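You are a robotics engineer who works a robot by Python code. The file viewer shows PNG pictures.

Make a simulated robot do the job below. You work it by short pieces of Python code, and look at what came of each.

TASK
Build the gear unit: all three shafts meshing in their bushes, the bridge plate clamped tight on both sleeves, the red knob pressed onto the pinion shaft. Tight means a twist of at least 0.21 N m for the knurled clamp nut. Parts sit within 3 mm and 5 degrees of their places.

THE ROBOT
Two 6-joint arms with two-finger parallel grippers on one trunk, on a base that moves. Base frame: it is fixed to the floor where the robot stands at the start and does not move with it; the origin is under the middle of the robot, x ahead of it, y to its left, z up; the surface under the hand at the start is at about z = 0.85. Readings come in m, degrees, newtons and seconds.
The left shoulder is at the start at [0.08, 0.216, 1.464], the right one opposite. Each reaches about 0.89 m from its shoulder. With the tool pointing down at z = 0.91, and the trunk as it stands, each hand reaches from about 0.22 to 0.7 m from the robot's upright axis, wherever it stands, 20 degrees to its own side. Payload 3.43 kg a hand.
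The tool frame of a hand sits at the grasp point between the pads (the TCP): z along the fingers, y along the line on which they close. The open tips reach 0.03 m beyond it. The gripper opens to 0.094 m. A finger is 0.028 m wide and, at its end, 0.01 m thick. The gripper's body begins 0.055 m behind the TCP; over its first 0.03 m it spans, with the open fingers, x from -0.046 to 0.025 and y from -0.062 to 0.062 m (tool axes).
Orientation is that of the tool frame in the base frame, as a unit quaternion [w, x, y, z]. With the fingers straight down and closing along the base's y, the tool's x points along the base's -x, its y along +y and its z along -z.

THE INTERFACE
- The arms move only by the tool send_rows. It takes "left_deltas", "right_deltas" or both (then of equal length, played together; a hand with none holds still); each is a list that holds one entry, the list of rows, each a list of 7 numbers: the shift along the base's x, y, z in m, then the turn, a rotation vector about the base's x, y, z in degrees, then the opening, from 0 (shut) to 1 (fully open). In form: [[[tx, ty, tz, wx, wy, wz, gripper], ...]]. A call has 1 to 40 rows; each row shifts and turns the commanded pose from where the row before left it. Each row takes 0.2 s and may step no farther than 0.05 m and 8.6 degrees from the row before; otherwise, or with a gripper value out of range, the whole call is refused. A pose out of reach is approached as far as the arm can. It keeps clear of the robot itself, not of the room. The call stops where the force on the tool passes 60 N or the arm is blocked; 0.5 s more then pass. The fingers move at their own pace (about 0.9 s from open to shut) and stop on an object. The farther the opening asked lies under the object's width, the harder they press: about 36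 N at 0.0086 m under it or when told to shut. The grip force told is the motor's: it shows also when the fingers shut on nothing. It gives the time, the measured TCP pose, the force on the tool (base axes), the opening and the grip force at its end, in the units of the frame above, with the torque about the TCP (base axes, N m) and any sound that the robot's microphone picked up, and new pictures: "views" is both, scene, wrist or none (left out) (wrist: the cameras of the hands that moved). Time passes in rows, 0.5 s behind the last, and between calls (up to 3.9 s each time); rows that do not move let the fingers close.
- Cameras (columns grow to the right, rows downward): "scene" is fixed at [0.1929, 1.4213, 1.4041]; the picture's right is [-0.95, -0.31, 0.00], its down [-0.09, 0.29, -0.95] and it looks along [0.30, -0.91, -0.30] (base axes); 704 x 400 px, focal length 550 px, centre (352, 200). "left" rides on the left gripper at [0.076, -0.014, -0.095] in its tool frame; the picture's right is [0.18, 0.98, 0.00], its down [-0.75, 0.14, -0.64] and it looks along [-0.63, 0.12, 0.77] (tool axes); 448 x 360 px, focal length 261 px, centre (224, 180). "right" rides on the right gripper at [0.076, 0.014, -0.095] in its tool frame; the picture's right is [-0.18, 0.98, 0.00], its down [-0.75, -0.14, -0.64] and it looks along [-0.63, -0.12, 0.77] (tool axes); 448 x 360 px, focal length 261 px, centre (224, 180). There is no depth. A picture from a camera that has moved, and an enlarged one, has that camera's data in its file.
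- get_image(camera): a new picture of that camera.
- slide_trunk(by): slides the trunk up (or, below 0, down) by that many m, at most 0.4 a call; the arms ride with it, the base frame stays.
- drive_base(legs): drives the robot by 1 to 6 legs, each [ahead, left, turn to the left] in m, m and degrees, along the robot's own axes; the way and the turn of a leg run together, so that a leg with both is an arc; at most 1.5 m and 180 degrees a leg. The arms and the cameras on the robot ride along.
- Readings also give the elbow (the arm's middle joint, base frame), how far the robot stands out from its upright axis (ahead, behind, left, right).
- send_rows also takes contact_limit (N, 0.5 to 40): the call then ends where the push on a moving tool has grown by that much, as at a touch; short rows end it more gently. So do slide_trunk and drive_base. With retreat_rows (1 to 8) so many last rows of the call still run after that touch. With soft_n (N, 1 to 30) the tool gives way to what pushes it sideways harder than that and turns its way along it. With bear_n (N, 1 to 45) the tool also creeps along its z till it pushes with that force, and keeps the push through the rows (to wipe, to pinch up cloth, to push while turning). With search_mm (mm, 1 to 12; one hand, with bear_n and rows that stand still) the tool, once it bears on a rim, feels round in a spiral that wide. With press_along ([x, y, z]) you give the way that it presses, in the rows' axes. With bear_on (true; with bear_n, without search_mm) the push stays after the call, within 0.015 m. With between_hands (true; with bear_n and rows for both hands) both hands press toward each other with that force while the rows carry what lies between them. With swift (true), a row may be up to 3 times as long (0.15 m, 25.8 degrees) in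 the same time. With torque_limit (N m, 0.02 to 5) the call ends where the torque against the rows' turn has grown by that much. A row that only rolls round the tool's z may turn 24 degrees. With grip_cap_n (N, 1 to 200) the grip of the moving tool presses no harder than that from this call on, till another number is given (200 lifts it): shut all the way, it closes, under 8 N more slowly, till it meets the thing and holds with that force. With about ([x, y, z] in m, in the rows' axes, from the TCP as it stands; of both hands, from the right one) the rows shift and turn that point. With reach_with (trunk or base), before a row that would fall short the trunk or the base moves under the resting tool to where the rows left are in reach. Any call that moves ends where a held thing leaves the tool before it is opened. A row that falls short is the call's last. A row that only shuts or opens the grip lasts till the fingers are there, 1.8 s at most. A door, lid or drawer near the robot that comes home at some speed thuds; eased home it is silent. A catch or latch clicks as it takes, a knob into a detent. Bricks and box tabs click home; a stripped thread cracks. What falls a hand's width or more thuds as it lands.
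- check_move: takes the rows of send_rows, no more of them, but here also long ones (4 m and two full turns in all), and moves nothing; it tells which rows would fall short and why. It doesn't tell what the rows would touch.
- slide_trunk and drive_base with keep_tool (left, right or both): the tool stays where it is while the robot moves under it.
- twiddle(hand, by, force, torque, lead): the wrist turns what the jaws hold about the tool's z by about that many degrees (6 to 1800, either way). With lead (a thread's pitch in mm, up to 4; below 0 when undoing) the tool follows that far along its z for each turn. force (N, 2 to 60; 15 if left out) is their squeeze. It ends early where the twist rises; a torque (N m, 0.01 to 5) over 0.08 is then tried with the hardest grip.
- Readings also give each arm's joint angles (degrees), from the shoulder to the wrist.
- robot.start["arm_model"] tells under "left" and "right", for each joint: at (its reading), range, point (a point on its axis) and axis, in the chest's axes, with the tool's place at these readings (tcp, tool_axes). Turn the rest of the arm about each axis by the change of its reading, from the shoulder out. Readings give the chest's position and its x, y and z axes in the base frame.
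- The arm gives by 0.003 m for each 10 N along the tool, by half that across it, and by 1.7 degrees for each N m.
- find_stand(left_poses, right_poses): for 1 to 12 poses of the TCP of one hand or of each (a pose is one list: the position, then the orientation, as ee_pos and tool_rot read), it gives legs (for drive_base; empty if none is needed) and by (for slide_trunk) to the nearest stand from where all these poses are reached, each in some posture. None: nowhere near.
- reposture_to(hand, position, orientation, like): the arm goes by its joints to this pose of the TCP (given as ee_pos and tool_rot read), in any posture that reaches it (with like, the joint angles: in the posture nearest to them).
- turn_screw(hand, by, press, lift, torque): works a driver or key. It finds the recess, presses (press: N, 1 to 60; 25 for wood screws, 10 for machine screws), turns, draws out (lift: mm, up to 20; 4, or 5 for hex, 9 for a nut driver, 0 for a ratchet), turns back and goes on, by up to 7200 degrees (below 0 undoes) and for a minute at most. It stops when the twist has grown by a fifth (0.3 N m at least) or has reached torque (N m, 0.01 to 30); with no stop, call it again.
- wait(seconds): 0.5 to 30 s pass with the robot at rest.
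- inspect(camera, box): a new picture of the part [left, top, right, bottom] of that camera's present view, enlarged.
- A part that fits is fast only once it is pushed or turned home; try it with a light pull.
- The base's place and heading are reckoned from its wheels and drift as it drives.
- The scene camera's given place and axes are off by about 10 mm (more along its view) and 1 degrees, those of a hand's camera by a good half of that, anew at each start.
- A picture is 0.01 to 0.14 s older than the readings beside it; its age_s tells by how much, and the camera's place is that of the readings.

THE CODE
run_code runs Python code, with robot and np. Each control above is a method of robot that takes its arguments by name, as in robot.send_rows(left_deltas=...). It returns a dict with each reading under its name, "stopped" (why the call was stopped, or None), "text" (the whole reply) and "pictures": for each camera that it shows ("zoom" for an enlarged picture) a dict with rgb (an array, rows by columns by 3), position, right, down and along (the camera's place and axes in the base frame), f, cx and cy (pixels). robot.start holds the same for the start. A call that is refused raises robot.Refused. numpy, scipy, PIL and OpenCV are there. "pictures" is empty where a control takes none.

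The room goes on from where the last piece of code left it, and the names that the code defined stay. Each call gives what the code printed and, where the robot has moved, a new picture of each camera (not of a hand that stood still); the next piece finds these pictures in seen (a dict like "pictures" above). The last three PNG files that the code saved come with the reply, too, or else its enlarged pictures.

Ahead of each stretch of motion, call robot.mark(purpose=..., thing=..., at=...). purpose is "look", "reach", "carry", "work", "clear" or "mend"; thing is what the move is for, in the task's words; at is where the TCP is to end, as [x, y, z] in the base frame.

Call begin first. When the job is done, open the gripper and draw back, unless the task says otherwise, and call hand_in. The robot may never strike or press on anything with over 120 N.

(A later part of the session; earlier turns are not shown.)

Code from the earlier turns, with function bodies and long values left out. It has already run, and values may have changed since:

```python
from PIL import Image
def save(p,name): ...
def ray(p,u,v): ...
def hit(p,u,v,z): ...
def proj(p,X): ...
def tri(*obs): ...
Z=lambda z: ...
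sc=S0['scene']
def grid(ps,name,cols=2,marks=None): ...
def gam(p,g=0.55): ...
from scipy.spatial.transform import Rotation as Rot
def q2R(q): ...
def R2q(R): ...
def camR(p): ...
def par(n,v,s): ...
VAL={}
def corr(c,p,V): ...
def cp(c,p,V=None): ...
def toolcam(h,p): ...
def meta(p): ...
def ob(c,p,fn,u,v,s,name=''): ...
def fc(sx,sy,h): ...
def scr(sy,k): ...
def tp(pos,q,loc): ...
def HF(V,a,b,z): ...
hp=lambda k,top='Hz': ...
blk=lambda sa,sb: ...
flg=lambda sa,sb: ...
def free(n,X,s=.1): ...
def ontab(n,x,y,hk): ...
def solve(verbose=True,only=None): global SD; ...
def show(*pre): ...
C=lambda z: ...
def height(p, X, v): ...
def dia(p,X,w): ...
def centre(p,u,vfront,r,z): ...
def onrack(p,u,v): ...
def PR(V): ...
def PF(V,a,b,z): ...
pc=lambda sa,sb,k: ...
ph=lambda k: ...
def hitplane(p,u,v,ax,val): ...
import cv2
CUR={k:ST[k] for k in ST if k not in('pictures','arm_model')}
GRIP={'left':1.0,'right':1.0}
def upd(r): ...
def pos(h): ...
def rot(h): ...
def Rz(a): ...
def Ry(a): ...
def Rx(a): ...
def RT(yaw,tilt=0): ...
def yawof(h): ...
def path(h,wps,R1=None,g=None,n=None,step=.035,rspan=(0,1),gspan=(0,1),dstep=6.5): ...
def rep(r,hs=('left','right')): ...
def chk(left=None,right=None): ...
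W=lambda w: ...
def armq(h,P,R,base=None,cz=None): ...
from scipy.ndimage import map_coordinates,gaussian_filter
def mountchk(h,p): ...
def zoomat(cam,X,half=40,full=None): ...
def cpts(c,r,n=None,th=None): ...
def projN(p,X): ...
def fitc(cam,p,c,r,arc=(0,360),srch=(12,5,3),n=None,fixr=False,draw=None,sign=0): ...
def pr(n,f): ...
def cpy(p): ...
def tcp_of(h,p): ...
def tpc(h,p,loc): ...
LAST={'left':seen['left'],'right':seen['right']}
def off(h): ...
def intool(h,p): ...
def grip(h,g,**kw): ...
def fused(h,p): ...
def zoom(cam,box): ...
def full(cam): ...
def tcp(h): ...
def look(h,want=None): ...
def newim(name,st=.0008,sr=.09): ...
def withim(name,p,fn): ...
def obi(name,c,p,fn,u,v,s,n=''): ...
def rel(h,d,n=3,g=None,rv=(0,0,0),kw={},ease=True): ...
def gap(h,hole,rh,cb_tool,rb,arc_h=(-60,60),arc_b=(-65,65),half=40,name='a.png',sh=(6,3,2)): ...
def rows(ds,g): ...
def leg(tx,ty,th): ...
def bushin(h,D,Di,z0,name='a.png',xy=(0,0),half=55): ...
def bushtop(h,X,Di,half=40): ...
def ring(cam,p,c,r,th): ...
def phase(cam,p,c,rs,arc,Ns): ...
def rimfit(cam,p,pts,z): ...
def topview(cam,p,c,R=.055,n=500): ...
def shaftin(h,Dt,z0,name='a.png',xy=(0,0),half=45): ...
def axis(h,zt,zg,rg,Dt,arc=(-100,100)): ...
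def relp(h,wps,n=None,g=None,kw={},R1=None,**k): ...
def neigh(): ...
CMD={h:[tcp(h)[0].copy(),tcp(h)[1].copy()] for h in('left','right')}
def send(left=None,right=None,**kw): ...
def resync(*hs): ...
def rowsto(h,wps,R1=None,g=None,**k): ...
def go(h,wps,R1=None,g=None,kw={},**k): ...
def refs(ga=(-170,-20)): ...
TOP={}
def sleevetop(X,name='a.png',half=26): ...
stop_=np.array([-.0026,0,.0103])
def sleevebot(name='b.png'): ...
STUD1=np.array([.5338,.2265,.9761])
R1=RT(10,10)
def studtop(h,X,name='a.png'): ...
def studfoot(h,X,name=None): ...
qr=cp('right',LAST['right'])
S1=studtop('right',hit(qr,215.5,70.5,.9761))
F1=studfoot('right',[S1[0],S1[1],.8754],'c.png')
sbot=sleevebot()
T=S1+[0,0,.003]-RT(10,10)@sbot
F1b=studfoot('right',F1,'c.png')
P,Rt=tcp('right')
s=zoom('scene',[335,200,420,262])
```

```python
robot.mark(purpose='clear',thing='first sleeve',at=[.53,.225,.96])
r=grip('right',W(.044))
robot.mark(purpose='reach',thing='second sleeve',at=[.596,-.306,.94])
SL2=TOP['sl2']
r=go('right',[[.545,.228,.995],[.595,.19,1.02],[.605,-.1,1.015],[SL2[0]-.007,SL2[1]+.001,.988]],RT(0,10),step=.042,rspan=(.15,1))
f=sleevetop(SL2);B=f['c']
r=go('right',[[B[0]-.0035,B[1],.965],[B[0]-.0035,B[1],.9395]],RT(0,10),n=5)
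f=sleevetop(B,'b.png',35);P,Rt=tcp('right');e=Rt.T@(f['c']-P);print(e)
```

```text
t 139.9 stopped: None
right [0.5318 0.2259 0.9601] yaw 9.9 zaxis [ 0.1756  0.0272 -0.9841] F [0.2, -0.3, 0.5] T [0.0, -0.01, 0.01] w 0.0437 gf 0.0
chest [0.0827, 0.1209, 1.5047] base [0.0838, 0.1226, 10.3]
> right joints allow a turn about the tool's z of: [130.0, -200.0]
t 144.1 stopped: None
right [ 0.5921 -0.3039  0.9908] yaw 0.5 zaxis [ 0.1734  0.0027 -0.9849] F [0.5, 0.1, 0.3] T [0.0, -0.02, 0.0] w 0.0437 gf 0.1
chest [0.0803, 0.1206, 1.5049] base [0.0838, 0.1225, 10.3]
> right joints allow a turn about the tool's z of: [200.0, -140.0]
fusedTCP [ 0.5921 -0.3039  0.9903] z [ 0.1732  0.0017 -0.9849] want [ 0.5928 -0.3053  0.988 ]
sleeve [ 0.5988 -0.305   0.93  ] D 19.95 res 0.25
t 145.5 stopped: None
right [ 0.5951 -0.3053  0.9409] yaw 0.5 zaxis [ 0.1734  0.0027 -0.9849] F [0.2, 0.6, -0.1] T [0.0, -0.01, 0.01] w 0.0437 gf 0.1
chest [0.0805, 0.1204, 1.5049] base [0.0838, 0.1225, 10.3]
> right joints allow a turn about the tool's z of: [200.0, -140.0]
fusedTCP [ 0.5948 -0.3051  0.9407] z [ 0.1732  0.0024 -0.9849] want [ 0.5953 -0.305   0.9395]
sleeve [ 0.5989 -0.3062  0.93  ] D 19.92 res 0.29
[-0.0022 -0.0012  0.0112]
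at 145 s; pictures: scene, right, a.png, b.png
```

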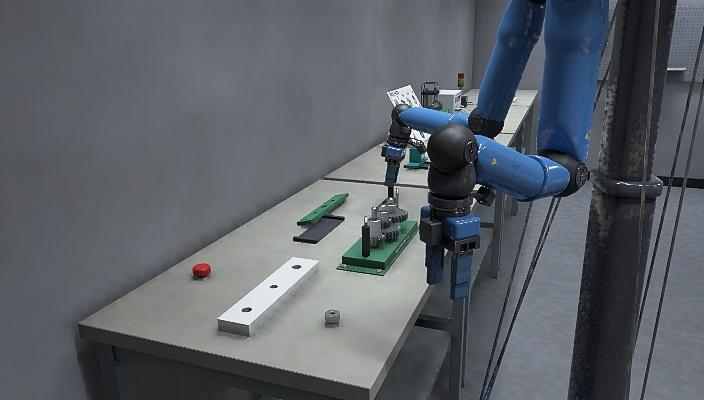

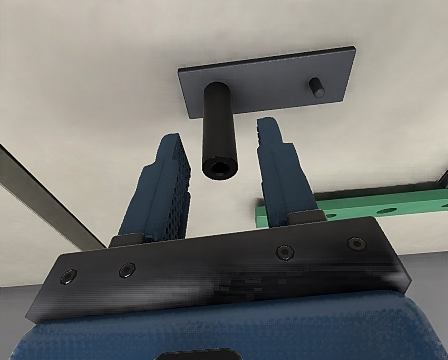

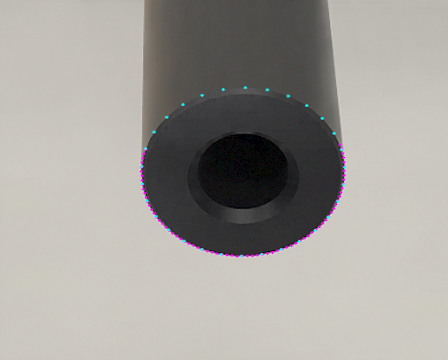

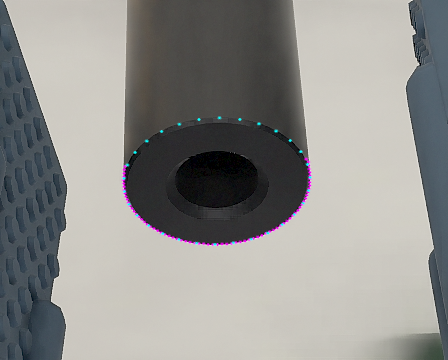

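```python
r=send(right=rows([[0,float(e[1])*.8,-.0007]],W(.034))+rows([[0,0,0]],0))
P,Rt=tcp('right');stop_=np.array([e[0],0,e[2]-.0007]);sbot=stop_+Rt.T@[0,0,-.0755];print(sbot)
if .016<CUR['right_width']<.022:
    robot.mark(purpose='carry',thing='second sleeve',at=[.512,-.037,.961])
    R1=RT(0,10);T=np.array([.516,-.037,.9761])+[.013,0,.010]-R1@sbot;print(T,armq('right',T,R1))
    Pc=CMD['right'][0]
    r=go('right',[Pc+[0,0,.02],Pc+[0,.001,.045],[.56,-.16,1.062],T],R1,step=.03)
    S2=studtop('right',np.array([.5165,-.0372,.9761]));F2=studfoot('right',[S2[0],S2[1],.8754],'c.png');sbot=sleevebot()
```

```text
t 146.3 stopped: None
right [ 0.5949 -0.3065  0.939 ] yaw 0.0 zaxis [ 0.1734  0.002  -0.9849] F [0.3, -0.2, -0.8] T [-0.01, 0.01, -0.03] w 0.0186 gf 36.1
chest [0.0803, 0.1205, 1.5049] base [0.0838, 0.1225, 10.3]
> right joints allow a turn about the tool's z of: [200.0, -140.0]
[ 0.0108 -0.0002  0.0849]
[ 0.5249 -0.0368  1.0716] {'r': np.float64(0.29), 'D': np.float64(0.371), 'pitch': 111.3, 'elbow_z': np.float64(1.141)}
t 149.8 stopped: None
right [ 0.5237 -0.0365  1.0696] yaw -0.1 zaxis [ 0.1714  0.0018 -0.9852] F [0.8, 0.9, -0.7] T [0.0, -0.01, -0.04] w 0.0186 gf 35.7
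chest [0.0804, 0.1207, 1.5049] base [0.0838, 0.1226, 10.3]
> right joints allow a turn about the tool's z of: [160.0, -180.0]
fusedTCP [ 0.5236 -0.0365  1.0696] z [ 0.1723  0.0024 -0.985 ] want [ 0.5249 -0.0368  1.0716]
stud [ 0.5163 -0.0371  0.9761] D 5.94 res 0.27
foot [ 0.5168 -0.0369  0.8754] D 8.00 res 0.23
bottom in tool [ 0.0103 -0.0002  0.085 ] axis world [ 0.0062  0.0001 -1.    ] 0.22230830068052626
at 150 s; pictures: scene, right, a.png, c.png, b.png
```

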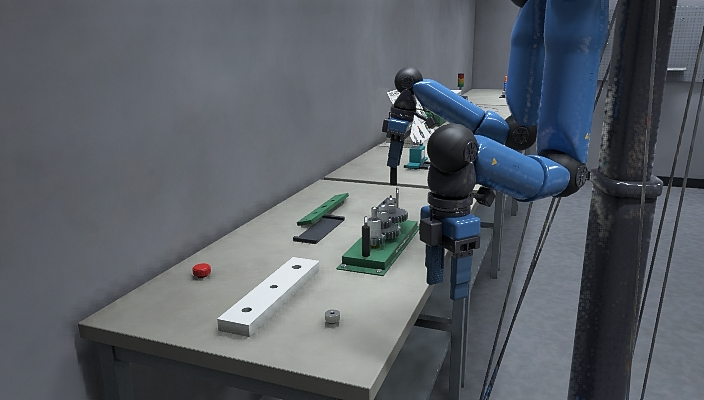

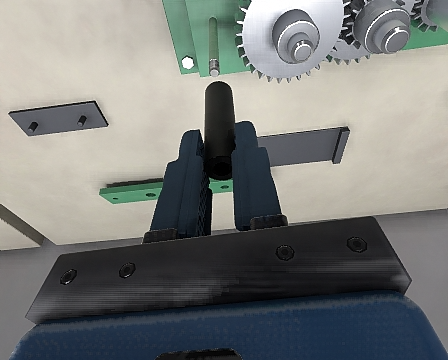

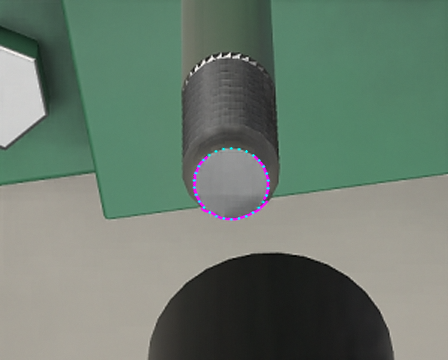

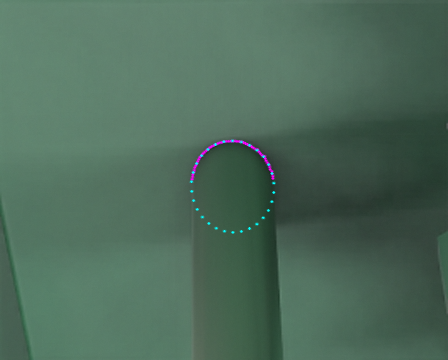

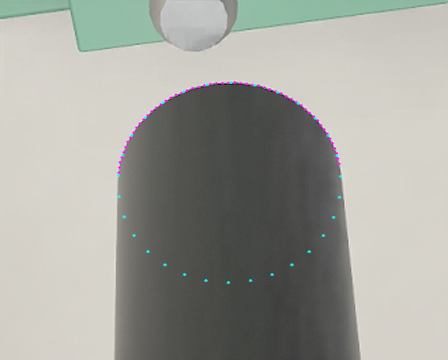

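```python
P,Rt=tcp('right');d=S2+[0,0,.004]-(P+Rt@sbot);print(d)
r=rel('right',d,3)
P,Rt=tcp('right');print('bottom',P+Rt@sbot)
F2b=studfoot('right',F2,'c.png');dd=S2+(F2b-F2)-(P+Rt@sbot);print('delta',dd)
s=zoom('scene',[375,170,420,202]);save(gam(s,.7),'s.png')
```

```text
[-0.0117 -0.0006 -0.0041]
t 150.9 stopped: None
right [ 0.5128 -0.0365  1.0661] yaw 0.0 zaxis [ 0.1714  0.002  -0.9852] F [-0.2, 0.2, 0.1] T [-0.01, -0.01, -0.03] w 0.0186 gf 35.8
chest [0.0803, 0.1205, 1.5049] base [0.0838, 0.1225, 10.3]
> right joints allow a turn about the tool's z of: [160.0, -180.0]
fusedTCP [ 0.5128 -0.0364  1.0663] z [ 0.1716  0.0015 -0.9852] want None
bottom [ 0.5172 -0.0365  0.9808]
foot [ 0.5172 -0.0369  0.8754] D 8.00 res 0.22
delta [-0.0005 -0.0006 -0.0047]
at 151 s; pictures: scene, right, c.png, s.png
```

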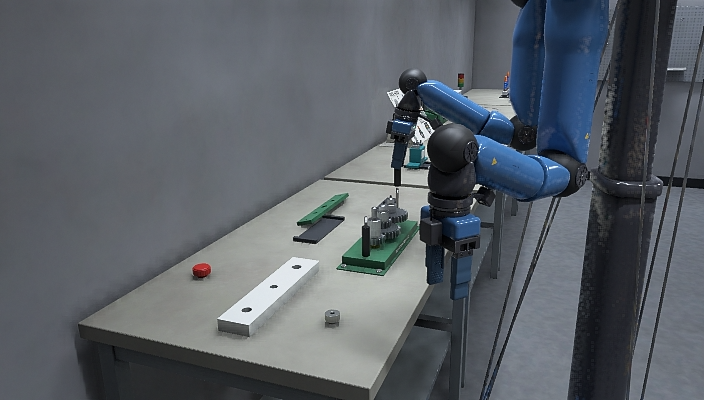

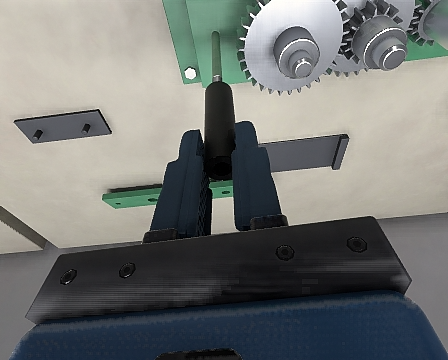

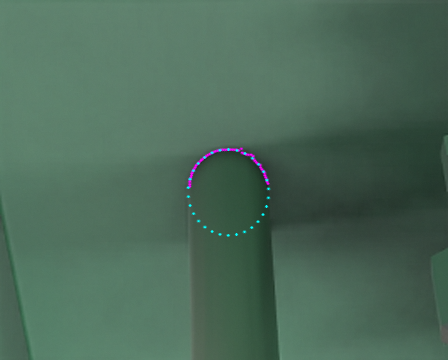

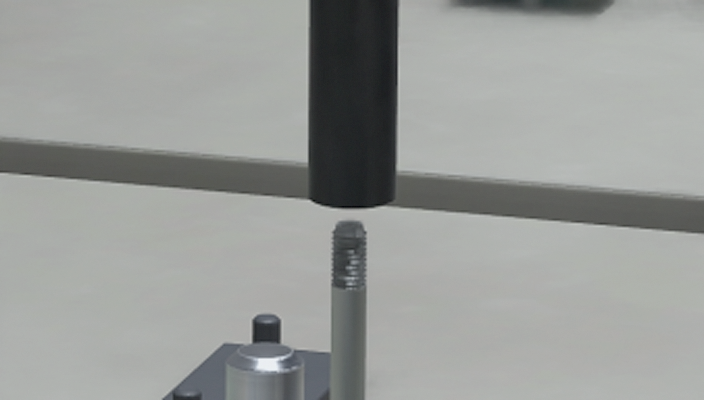

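```python
r=send(right=rows([[.0005,-.0006,-.002],[0,0,-.0025],[0,0,-.0025],[0,0,-.004]]+[[0,0,-.0095]]*10,0),contact_limit=10)
P,Rt=tcp('right');print('bottom',P+Rt@sbot)
```

```text
t 155.8 stopped: None
right [ 0.513  -0.0375  0.9603] yaw 0.0 zaxis [ 0.1734  0.002  -0.9849] F [0.9, 3.6, 0.6] T [0.04, -0.01, 0.01] w 0.0186 gf 36.0
chest [0.0806, 0.1205, 1.5045] base [0.0838, 0.1225, 10.3]
> right joints allow a turn about the tool's z of: [160.0, -180.0]
bottom [ 0.5175 -0.0375  0.8747]
at 156 s; pictures: scene, right
```

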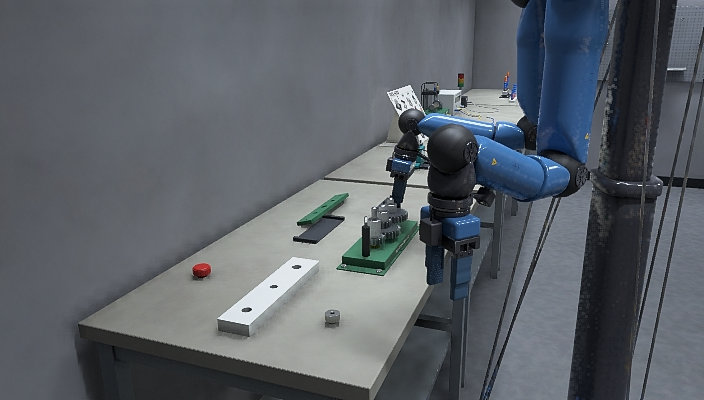

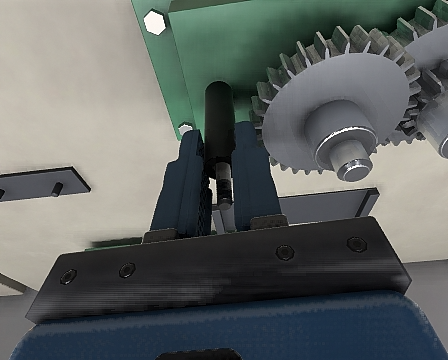

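```python
robot.mark(purpose='clear',thing='second sleeve',at=[.513,-.037,.96])
r=grip('right',W(.04))
Rp=PR(VAL);n_=Rp[:,2];a_=Rp[:,1]
RG=np.array([-a_,np.cross(-n_,-a_),-n_]).T;print(RG)
Pc0=np.array([VAL['Px']+.001,VAL['Py'],VAL['Pz']]);TG=Pc0+n_*(.03-.0075);print(TG)
Tpre=TG+n_*.012+[0,0,.026+.21]
print(Tpre,armq('right',Tpre,RG),armq('right',TG,RG,cz=1.2945))
rr=rowsto('right',[[.525,-.04,.995],[.60,-.075,1.045],[.70,-.115,1.09],Tpre],RG,W(.062),rspan=(.15,1),gspan=(.2,.6),n=20)
r=chk(right=rr)
```

```text
t 157.4 stopped: None
right [ 0.5133 -0.0381  0.9605] yaw 0.0 zaxis [ 0.1714  0.002  -0.9852] F [0.7, -0.3, -0.8] T [0.0, -0.02, -0.02] w 0.0398 gf 0.1
chest [0.0818, 0.1196, 1.5039] base [0.0838, 0.1225, 10.3]
> right joints allow a turn about the tool's z of: [160.0, -180.0]
[[-0.0615 -0.9625 -0.2641]
 [-0.9981  0.0594  0.0161]
 [ 0.0002  0.2646 -0.9644]]
[ 0.7832 -0.142   0.8896]
[ 0.7863 -0.1422  1.1372] {'r': np.float64(0.642), 'D': np.float64(0.664), 'pitch': 111.9, 'elbow_z': np.float64(1.335)} {'r': np.float64(0.639), 'D': np.float64(0.672), 'pitch': 105.4, 'elbow_z': np.float64(1.124)}
right hand would fall short: row 11, 12, 13, 14, 15, 16, 17, 18 (row 11: joint 5 at its end (1 is at the shoulder); short by 0.019 m and 6.0 degrees; another posture of the arm reaches the last pose; with reach_with the robot looks for a place from which the rows are in reach)
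at 157 s; pictures: scene, right
```

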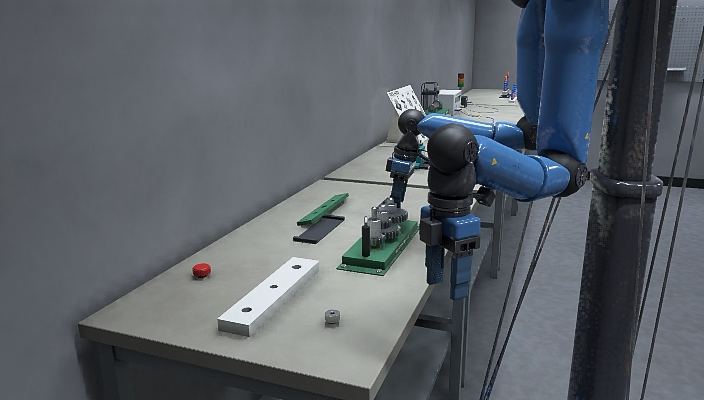

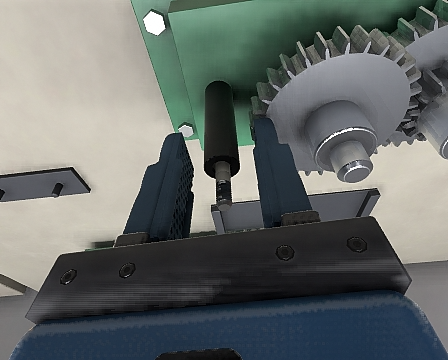

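```python
def scan(h,rws,cz=None):
    P,Rt=[x.copy() for x in CMD[h]];out=[]
    for row in rws:
        P=P+row[:3];Rt=Rot.from_rotvec(row[3:6],degrees=True).as_matrix()@Rt;a=armq(h,P,Rt,cz=cz);out.append((float(a['D']),a['pitch']))
    print(out)
Tpre=Tpre-[0,0,.004]
rr=rowsto('right',[[.528,-.04,.995],[.60,-.075,1.015],[.72,-.12,1.04],[.775,-.138,1.09],Tpre],RG,W(.062),rspan=(.15,1),gspan=(.2,.6),n=20)
scan('right',rr);r=chk(right=rr)
if r['text'].startswith('every'):
    robot.mark(purpose='reach',thing='bridge plate',at=[float(x) for x in TG])
    r=send(right=rr);print(tcp('right'))
```

```text
[(0.433, 92.7), (0.426, 95.2), (0.424, 97.1), (0.428, 98.3), (0.439, 100.4), (0.454, 102.4), (0.472, 104.2), (0.491, 105.9), (0.514, 107.1), (0.537, 107.8), (0.561, 108.0), (0.584, 107.9), (0.605, 107.6), (0.624, 107.4), (0.64, 107.2), (0.651, 107.2), (0.658, 107.7), (0.662, 108.6), (0.664, 109.8), (0.665, 111.2)]
every row is in reach
t 161.8 stopped: None
right [ 0.7867 -0.1446  1.1319] yaw 86.7 zaxis [-0.2616  0.0231 -0.9649] F [-0.7, -0.8, 0.1] T [0.0, -0.04, 0.01] w 0.0618 gf 0.1
chest [0.082, 0.1197, 1.5039] base [0.0838, 0.1226, 10.3]
> right joints allow a turn about the tool's z of: [260.0, -80.0]
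(array([ 0.7875, -0.1444,  1.1323]), array([[-0.0599, -0.9633, -0.2616],
       [-0.9982,  0.0562,  0.022 ],
       [-0.0065,  0.2624, -0.9649]]))
at 162 s; pictures: scene, right
```

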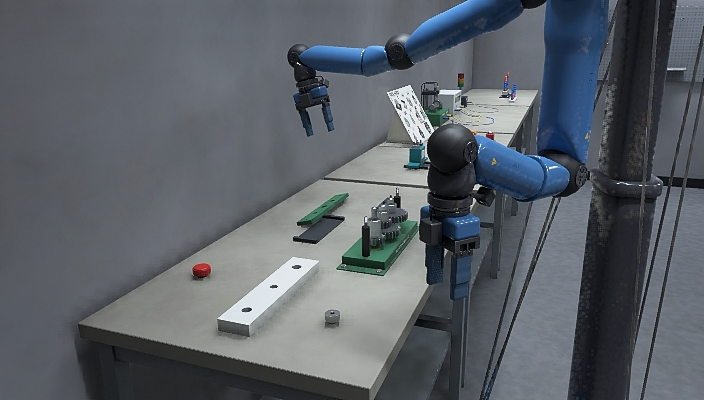

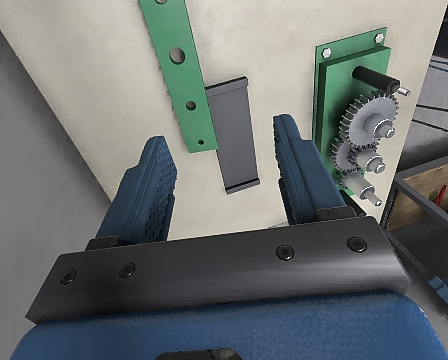

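```python
PH1=zoom('right',[110,0,300,160]);save(PH1,'a.png')
r=upd(robot.slide_trunk(by=-.206));rep(r);resync()
```

```text
t 164.9 stopped: None
left [0.2902 0.5995 0.8174] yaw 44.9 zaxis [-0.0015  0.0037 -1.    ] F [0.3, -0.2, 0.3] T [0.02, 0.0, 0.01] w 0.0536 gf 0.3
right [ 0.788  -0.1438  0.9271] yaw 86.5 zaxis [-0.2615  0.0235 -0.9649] F [-0.5, 0.8, -0.2] T [-0.01, -0.01, -0.02] w 0.0618 gf 0.0
chest [0.0807, 0.1201, 1.2991] base [0.0838, 0.1225, 10.3]
fusedTCP [0.2906 0.5996 0.8181] z [ 0.0003  0.0029 -1.    ] want None
fusedTCP [ 0.7877 -0.1437  0.9269] z [-0.261   0.0221 -0.9651] want None
at 165 s; pictures: scene, right, left, a.png
```

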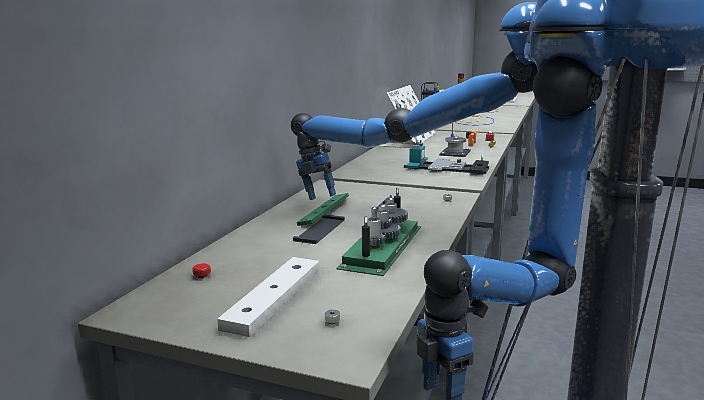

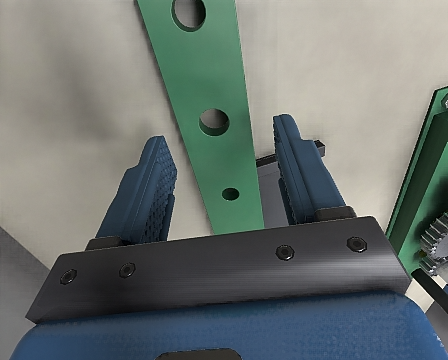

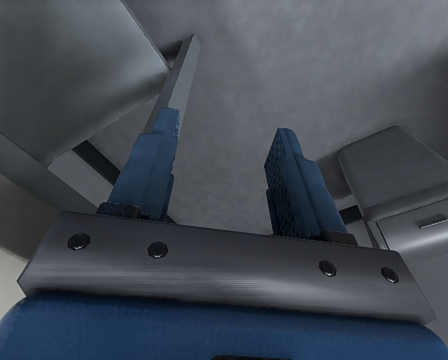

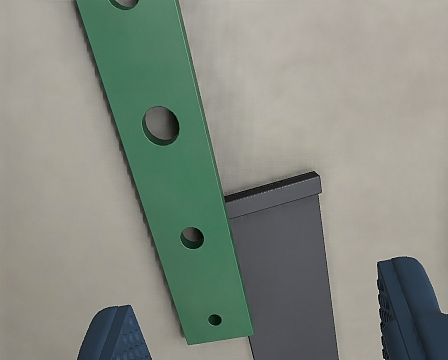

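```python
qr=cp('right',LAST['right']);P,Rt=tcp('right')
def hitpl(q,u,v,c,n):
    o,d=ray(q,u,v);return o+d*((c-o)@n)/(d@n)
ims=[];FH={}
for nm,u,v,rr_ in(('a3',189,12,.009),('a2',214,122,.0105),('a1',230.5,194,.0075)):
    X=hitpl(qr,u,v,Pc0,n_);pz=zoomat('right',X,28,LAST['right']);im=cpy(pz)
    f=fitc('right',pz,X,rr_,n=n_,srch=(10,5,3),draw=im,arc=(-100,100));f=fitc('right',pz,f['c'],f['r'],n=n_,srch=(3,2),draw=im);pr(nm,f);FH[nm]=f;ims.append({'rgb':im})
print(np.linalg.norm(FH['a1']['c']-FH['a2']['c']),np.linalg.norm(FH['a3']['c']-FH['a2']['c']))
d=FH['a1']['c']-FH['a3']['c'];print('yaw',np.degrees(np.arctan2(-d[0],d[1])))
def edgepts(cam,p,A,B,S=8,n=30):
    q=cp(cam,p);U=projN(q,np.linspace(A,B,n));t=U[-1]-U[0];t/=np.linalg.norm(t);m=np.array([t[1],-t[0]])
    im=gaussian_filter(p['rgb'].astype(float),(.8,.8,0));s=np.arange(-S,S+.01,.2);E=[]
    for u in U:
        Q=u+np.outer(s,m)
        if Q.min()<1 or Q[:,0].max()>im.shape[1]-1 or Q[:,1].max()>im.shape[0]-1: continue
        v=np.array([map_coordinates(im[...,k],[Q[:,1]-.5,Q[:,0]-.5],order=1) for k in range(3)])
        g=np.abs(np.gradient(v[1]/(v.sum(0)+1)));E.append(Q[np.argmax(gaussian_filter(g,2))])
    return np.array(E)
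pe=zoom('right',[110,0,400,236]);qe=cp('right',pe);b_=Rp[:,0];c2=FH['a2']['c']
for sb in(1,-1):
    E=edgepts('right',pe,c2+sb*.025*b_-.07*a_,c2+sb*.025*b_+.09*a_);X=np.array([hitpl(qe,*e,Pc0,n_) for e in E])-c2
    k=np.polyfit(X@a_,X@b_,1);print(sb,'offset',k[1],'slope deg',np.degrees(k[0]),np.std(X@b_-np.polyval(k,X@a_)))
print('centre in tool',Rt.T@(c2-P))
ims.append(pe);grid(ims,'a.png')
```

```text
a3 [ 0.7731 -0.2087  0.8679] D 18.04 res 0.37
a2 [ 0.777  -0.1433  0.8679] D 21.07 res 0.38
a1 [ 0.7812 -0.0748  0.8679] D 15.16 res 0.25
0.06870573079475828 0.06551257890253435
yaw -3.4784844602411353
1 offset 0.024999614421704782 slope deg 0.006792468067397271 6.257977266087617e-05
-1 offset -0.024746971352895827 slope deg -0.23014611701854 0.0002629925079869732
centre in tool [ 0.0006 -0.0051  0.0597]
at 165 s; pictures: a.png
```

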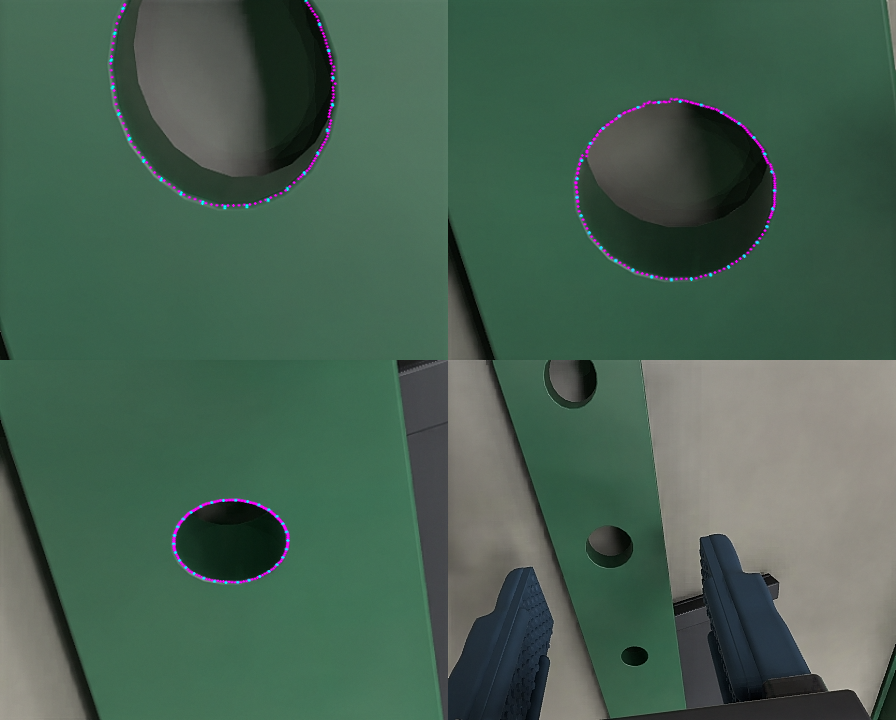

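```python
Pc1=c2+(c2-qr['position'])*.004;print(Pc1)
r=go('right',[Pc1+n_*.033],RG,W(.057),n=4)
def platein(Pest,n,name='a.png',both=True):
    qr=cp('right',LAST['right']);P,Rt=tcp('right');ims=[];out={}
    pz=zoomat('right',Pest,32,LAST['right']);im=cpy(pz)
    f=fitc('right',pz,Pest,.01055,n=n,srch=(14,6,3,2),draw=im,arc=(40,320));o=qr['position'];c=o+(f['c']-o)*.01058/f['r']
    print('a2 D %.2f res %.2f'%(f['r']*2000,f['res']),'in tool',Rt.T@(f['c']-P),'by size',Rt.T@(c-P));ims.append({'rgb':im})
    ims.append(zoom('right',[130,70,320,222]));grid(ims,name);return f
f=platein(Pc1,n_)
s=zoom('scene',[290,180,360,235]);save(s,'s.png')
```

```text
[ 0.7769 -0.143   0.8673]
t 166.2 stopped: None
right [ 0.7858 -0.1432  0.8981] yaw 86.5 zaxis [-0.2686  0.0138 -0.9631] F [-0.3, -0.5, 0.3] T [0.02, 0.02, -0.01] w 0.0568 gf 0.1
chest [0.0811, 0.1202, 1.299] base [0.0838, 0.1225, 10.3]
> right joints allow a turn about the tool's z of: [260.0, -80.0]
fusedTCP [ 0.7857 -0.1436  0.898 ] z [-0.2695  0.0122 -0.9629] want [ 0.7856 -0.1435  0.8991]
a2 D 21.17 res 0.30 in tool [0.0005 0.0003 0.0319] by size [0.0006 0.0003 0.0319]
at 166 s; pictures: scene, right, a.png, s.png
```

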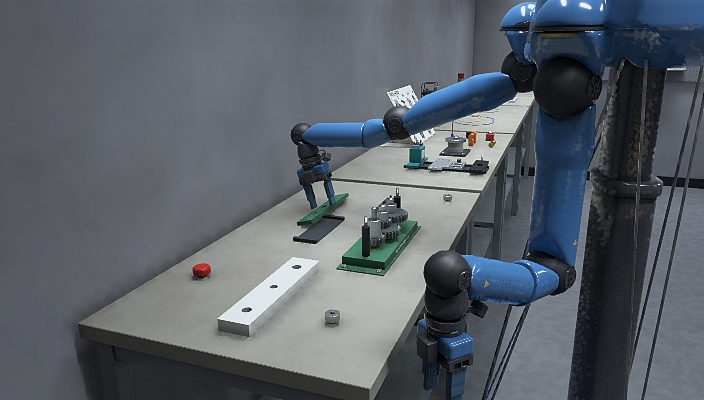

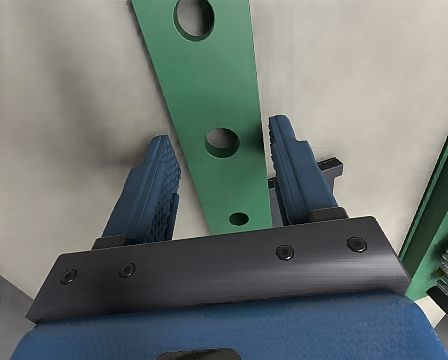

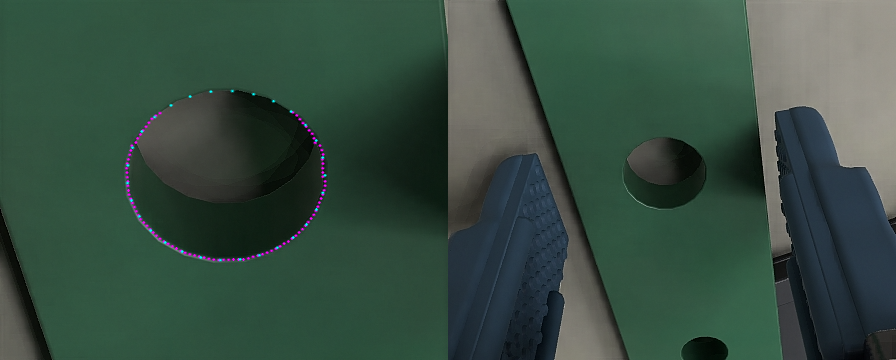

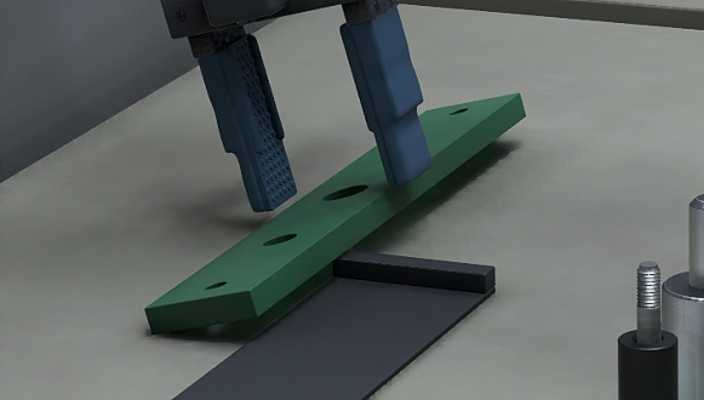

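```python
g=GRIP['right']
r=send(right=rows([-n_*.003,-n_*.003]+[-n_*.0012]*6,g),contact_limit=3)
f=platein(f['c'],n_)
```

```text
t 168.2 stopped: stopped in row 8 (right hand): the force on the tool changed by as much as was asked; the commanded pose now lies on the row's line, as far along as the tool got
right [ 0.783 -0.143  0.89 ] yaw 86.5 zaxis [-0.2675  0.0122 -0.9635] F [0.1, 0.6, 0.4] T [-0.02, -0.04, 0.0] w 0.0568 gf 0.0
chest [0.0807, 0.1203, 1.299] base [0.0838, 0.1225, 10.3]
> right joints allow a turn about the tool's z of: [260.0, -80.0]
> stopped in row 8 (right hand): the force on the tool changed by as much as was asked; the commanded pose now lies on the row's line, as far along as the tool got
a2 D 21.26 res 0.32 in tool [ 0.0002 -0.0001  0.0234] by size [ 0.0006 -0.      0.0228]
at 168 s; pictures: scene, right, a.png
```

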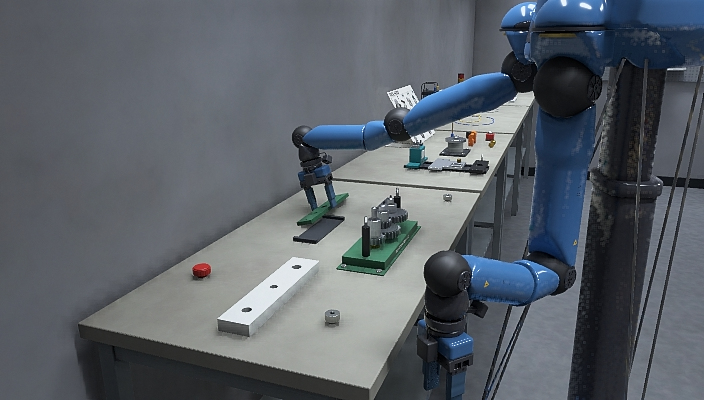

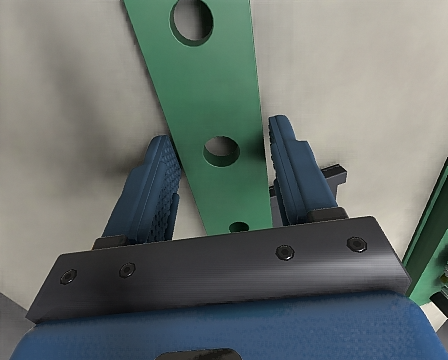

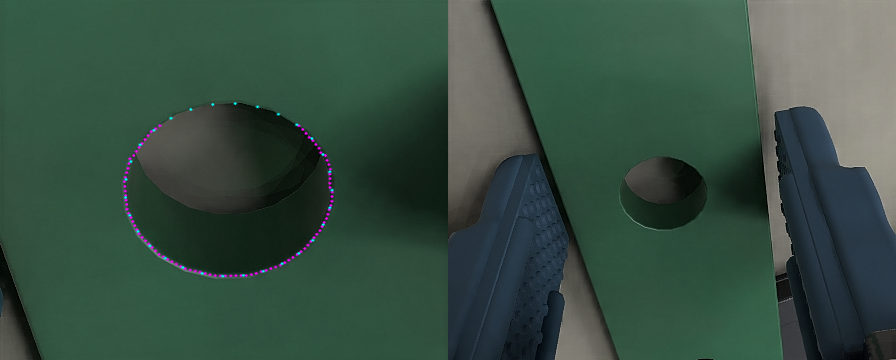

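```python
r=send(right=rows([-n_*.0009],W(.05))+rows([[0,0,0]],0))
def a2tool(z0=.0225,name='a.png'):
    P,Rt=tcp('right');n=-Rt[:,2];c0=P+Rt@[.0005,0,z0];pz=zoomat('right',c0,32,LAST['right']);im=cpy(pz)
    f=fitc('right',pz,c0,.01058,n=n,srch=(8,4,2),draw=im,arc=(50,310));q=cp('right',pz);o=q['position'];c=o+(f['c']-o)*.01058/f['r']
    c3=P+Rt@[.0665,0,z0];pz3=zoomat('right',c3,34,LAST['right']);im3=cpy(pz3);f3=fitc('right',pz3,c3,.0091,n=n,srch=(10,5,2),draw=im3,arc=(60,300))
    grid([{'rgb':im},{'rgb':im3}],name)
    print('a2',Rt.T@(f['c']-P),'D %.2f'%(f['r']*2000),'px',proj(cp('right',LAST['right']),f['c']),'| a3',Rt.T@(f3['c']-P),'D %.2f'%(f3['r']*2000),'px',proj(cp('right',LAST['right']),f3['c']));return f,f3
_=a2tool(name='b.png')
if .046<CUR['right_width']<.053:
    robot.mark(purpose='carry',thing='bridge plate',at=[.526,.095,.984])
    r=rel('right',[0,0,.015],3);_=a2tool()
```

```text
t 169.4 stopped: None
right [ 0.7836 -0.1437  0.8871] yaw 86.5 zaxis [-0.2686  0.0138 -0.9631] F [-0.9, 0.0, -0.2] T [-0.05, 0.0, 0.01] w 0.0499 gf 36.1
chest [0.0809, 0.1202, 1.299] base [0.0838, 0.1225, 10.3]
> right joints allow a turn about the tool's z of: [260.0, -80.0]
a2 [ 0.0003 -0.0001  0.0225] D 21.22 px [221.3194 153.1523] | a3 [ 0.0665 -0.0002  0.0225] D 18.26 px [190.7808  23.0677]
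t 171.1 stopped: None
right [ 0.7816 -0.1435  0.9026] yaw 86.5 zaxis [-0.2686  0.0138 -0.9631] F [0.2, 0.0, -4.8] T [-0.02, -0.02, -0.02] w 0.0499 gf 35.5
chest [0.0818, 0.1198, 1.3] base [0.0838, 0.1225, 10.3]
> right joints allow a turn about the tool's z of: [260.0, -80.0]
fusedTCP [ 0.7821 -0.1433  0.9027] z [-0.2685  0.0137 -0.9632] want None
a2 [ 0.0003 -0.0001  0.0225] D 21.21 px [221.2847 153.172 ] | a3 [ 0.0666 -0.0003  0.0225] D 18.28 px [190.7057  23.043 ]
at 171 s; pictures: scene, right, b.png, a.png
```

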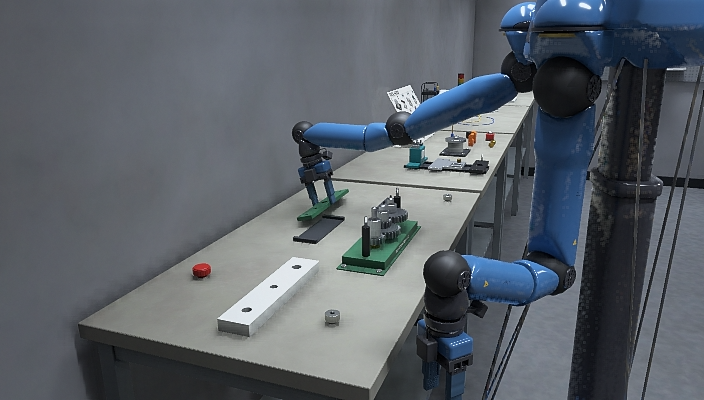

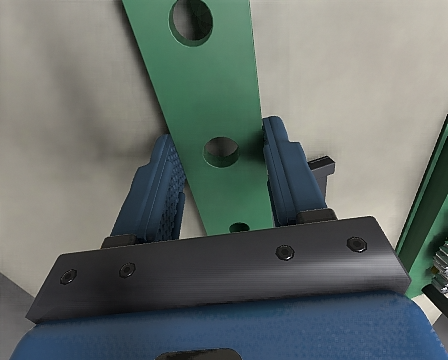

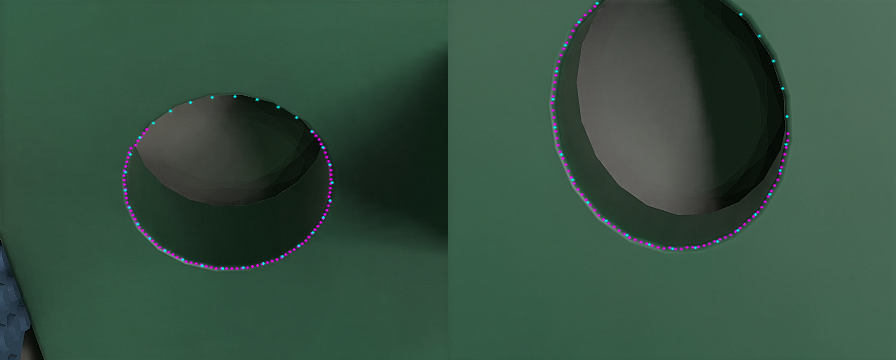

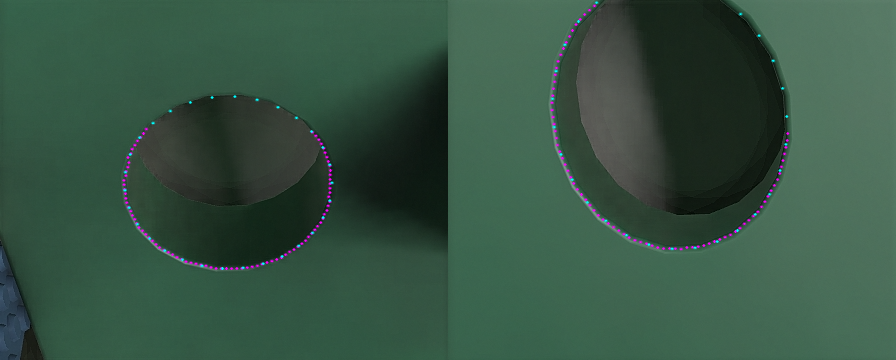

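```python
r=upd(robot.slide_trunk(by=.204));rep(r,['right']);resync();_=a2tool(name='b.png')
YAW=np.degrees(np.arctan2(.2262+.0371,.5345-.5162));print(YAW,np.degrees(np.arctan2(*(TOP['pin']-TOP['out'])[[1,0]])))
CEN=np.array([.5256,.0953,0])
if CUR['right_width']>.046:
    rr=rowsto('right',[[.72,-.075,1.055],[.62,.04,1.032],[.565,.088,1.028],[CEN[0],CEN[1],1.026]],RT(YAW),rspan=(0,.6),n=22)
    scan('right',rr);r=chk(right=rr)
```

```text
t 174.1 stopped: None
right [ 0.7833 -0.1421  1.1063] yaw 86.5 zaxis [-0.2673  0.0124 -0.9635] F [-1.0, 0.8, -4.5] T [0.03, -0.04, 0.01] w 0.0499 gf 36.0
chest [0.0831, 0.1199, 1.5014] base [0.0837, 0.1225, 10.3]
fusedTCP [0.2924 0.6004 1.0212] z [-0.0007  0.0024 -1.    ] want None
fusedTCP [ 0.7827 -0.1425  1.1069] z [-0.2673  0.0125 -0.9635] want None
a2 [ 0.0003 -0.0001  0.0225] D 21.20 px [221.2994 153.1819] | a3 [ 0.0665 -0.0004  0.0225] D 18.12 px [190.4795  23.2373]
86.02419548522778 85.9373929746753
[(0.663, 108.9), (0.655, 109.9), (0.646, 110.6), (0.636, 111.1), (0.625, 111.4), (0.613, 111.6), (0.6, 111.8), (0.586, 111.9), (0.572, 111.9), (0.558, 111.6), (0.545, 111.2), (0.531, 110.6), (0.52, 110.2), (0.512, 110.6), (0.504, 110.9), (0.498, 111.2), (0.492, 111.5), (0.485, 111.8), (0.477, 112.1), (0.469, 112.4), (0.462, 112.6), (0.455, 112.8)]
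every row is in reach
at 174 s; pictures: scene, right, left, b.png
```

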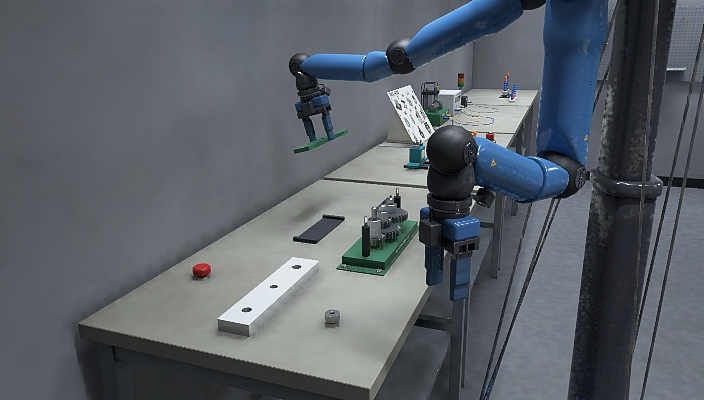

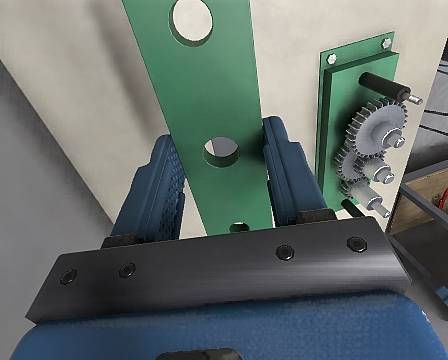

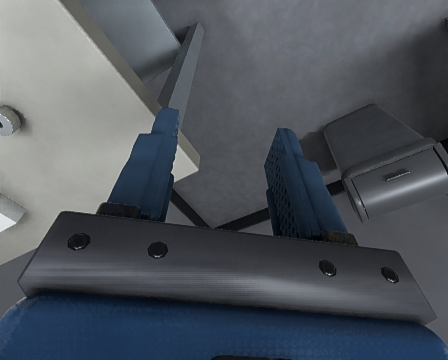

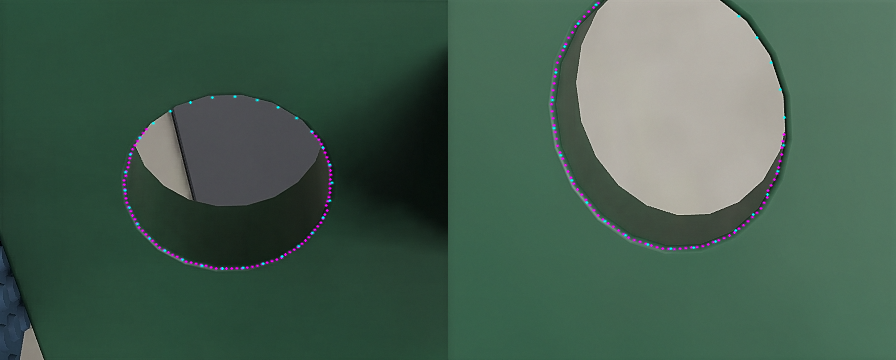

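```python
P,Rt=tcp('right');pz=zoomat('right',P+Rt@[.0003,0,.028],32,LAST['right'])
for t in(.011,.012):
    f=fitc('right',pz,P+Rt@[.0003,-.0001,.0225+t],.0105,n=-Rt[:,2],srch=(5,3,2),arc=(125,235),fixr=True);print(t,Rt.T@(f['c']-P),f['res'])
r=send(right=rr);print(tcp('right'))
f2,f3=a2tool(name='b.png')
s=zoom('scene',[335,170,435,235]);save(gam(s,.8),'s.png')
```

```text
0.011 [ 0.0006 -0.      0.0335] 0.29986450402256554
0.012 [-0.0001 -0.0002  0.0345] 0.2966951368189962
t 179.0 stopped: None
right [0.5271 0.0945 1.0266] yaw 86.0 zaxis [-0.0015 -0.0014 -1.    ] F [0.0, 0.3, -5.1] T [-0.01, -0.01, -0.02] w 0.0499 gf 35.7
chest [0.082, 0.1198, 1.5008] base [0.0837, 0.1225, 10.3]
> right joints allow a turn about the tool's z of: [230.0, -110.0]
(array([0.5272, 0.0951, 1.0264]), array([[-0.0699, -0.9976, -0.0018],
       [-0.9976,  0.0699, -0.0012],
       [ 0.0013,  0.0017, -1.    ]]))
a2 [ 0.0003 -0.0001  0.0225] D 21.19 px [221.2835 153.2006] | a3 [ 0.0666 -0.0002  0.0225] D 18.64 px [190.9214  22.9914]
at 179 s; pictures: scene, right, b.png, s.png
```

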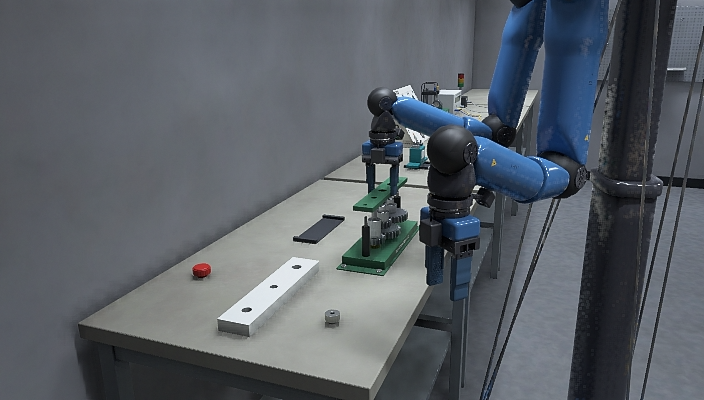

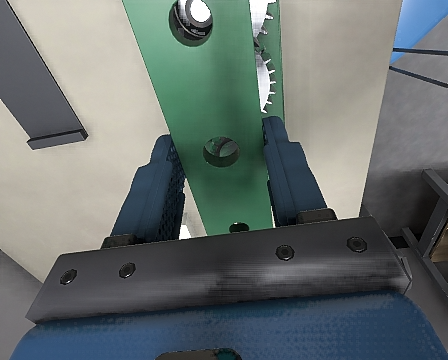

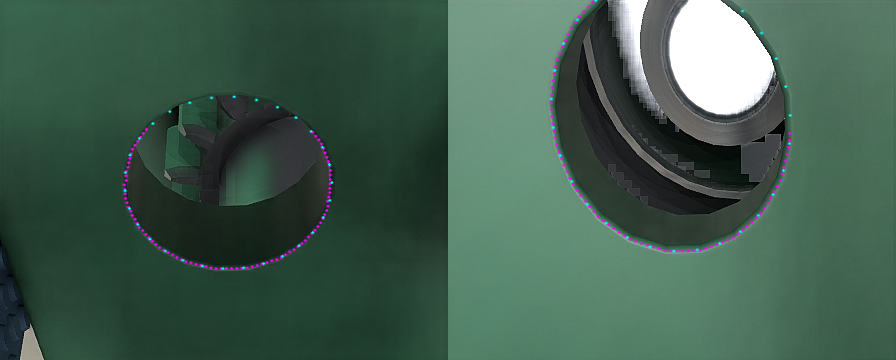

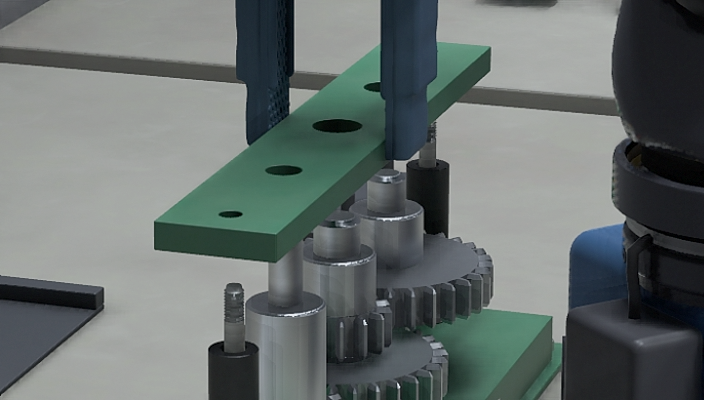

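```python
def plate_align(name='a.png',do_out=True):
    P,Rt=tcp('right');holes={k:P+Rt@[.0003-a,-.0001,.0225] for k,a in(('s1',.132),('a1',.069),('a2',0),('a3',-.066),('s2',-.132))}
    ims=[]
    if do_out:
        pz=zoom('right',[160,0,230,56]);im=cpy(pz)
        fo=fitc('right',pz,TOP['out'],.0058,srch=(14,6,3),arc=(0,360),draw=im);pr('out top',fo);print('  out - a3',(fo['c']-holes['a3'])[:2]*1000);ims.append({'rgb':im})
    res={}
    for k,X,rr_,half in(('hole s1',holes['s1'],.0045,9),('hole a1',holes['a1'],.0075,9),('hole a2',holes['a2'],.0105,9),('stud1',np.array([.5345,.2262,.9761]),.003,9),('stud2',np.array([.5162,-.0371,.9761]),.003,9)):
        pz=zoomat('scene',X+[-.002,0,0],half,sc);res[k]=(pz,X);im=cpy(pz);u=proj(cp('scene',pz),X);cv2.circle(im,(int(u[0]),int(u[1])),3,(255,0,255),-1);print(k,u,pz['f']);ims.append({'rgb':im})
    grid(ims,name,2);return holes,res
holes,res=plate_align()
```

```text
out top [0.5213 0.0295 0.9639] D 10.65 res 0.20
  out - a3 [-1.2772  0.6084]
hole s1 [353.0357 207.2276] 8791.9
hole a1 [349.7448 202.6788] 8791.9
hole a2 [347.182  213.5269] 8791.9
stud1 [351.3364 208.0338] 8791.9
stud2 [355.1075 201.4397] 8791.9
at 179 s; pictures: a.png
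```

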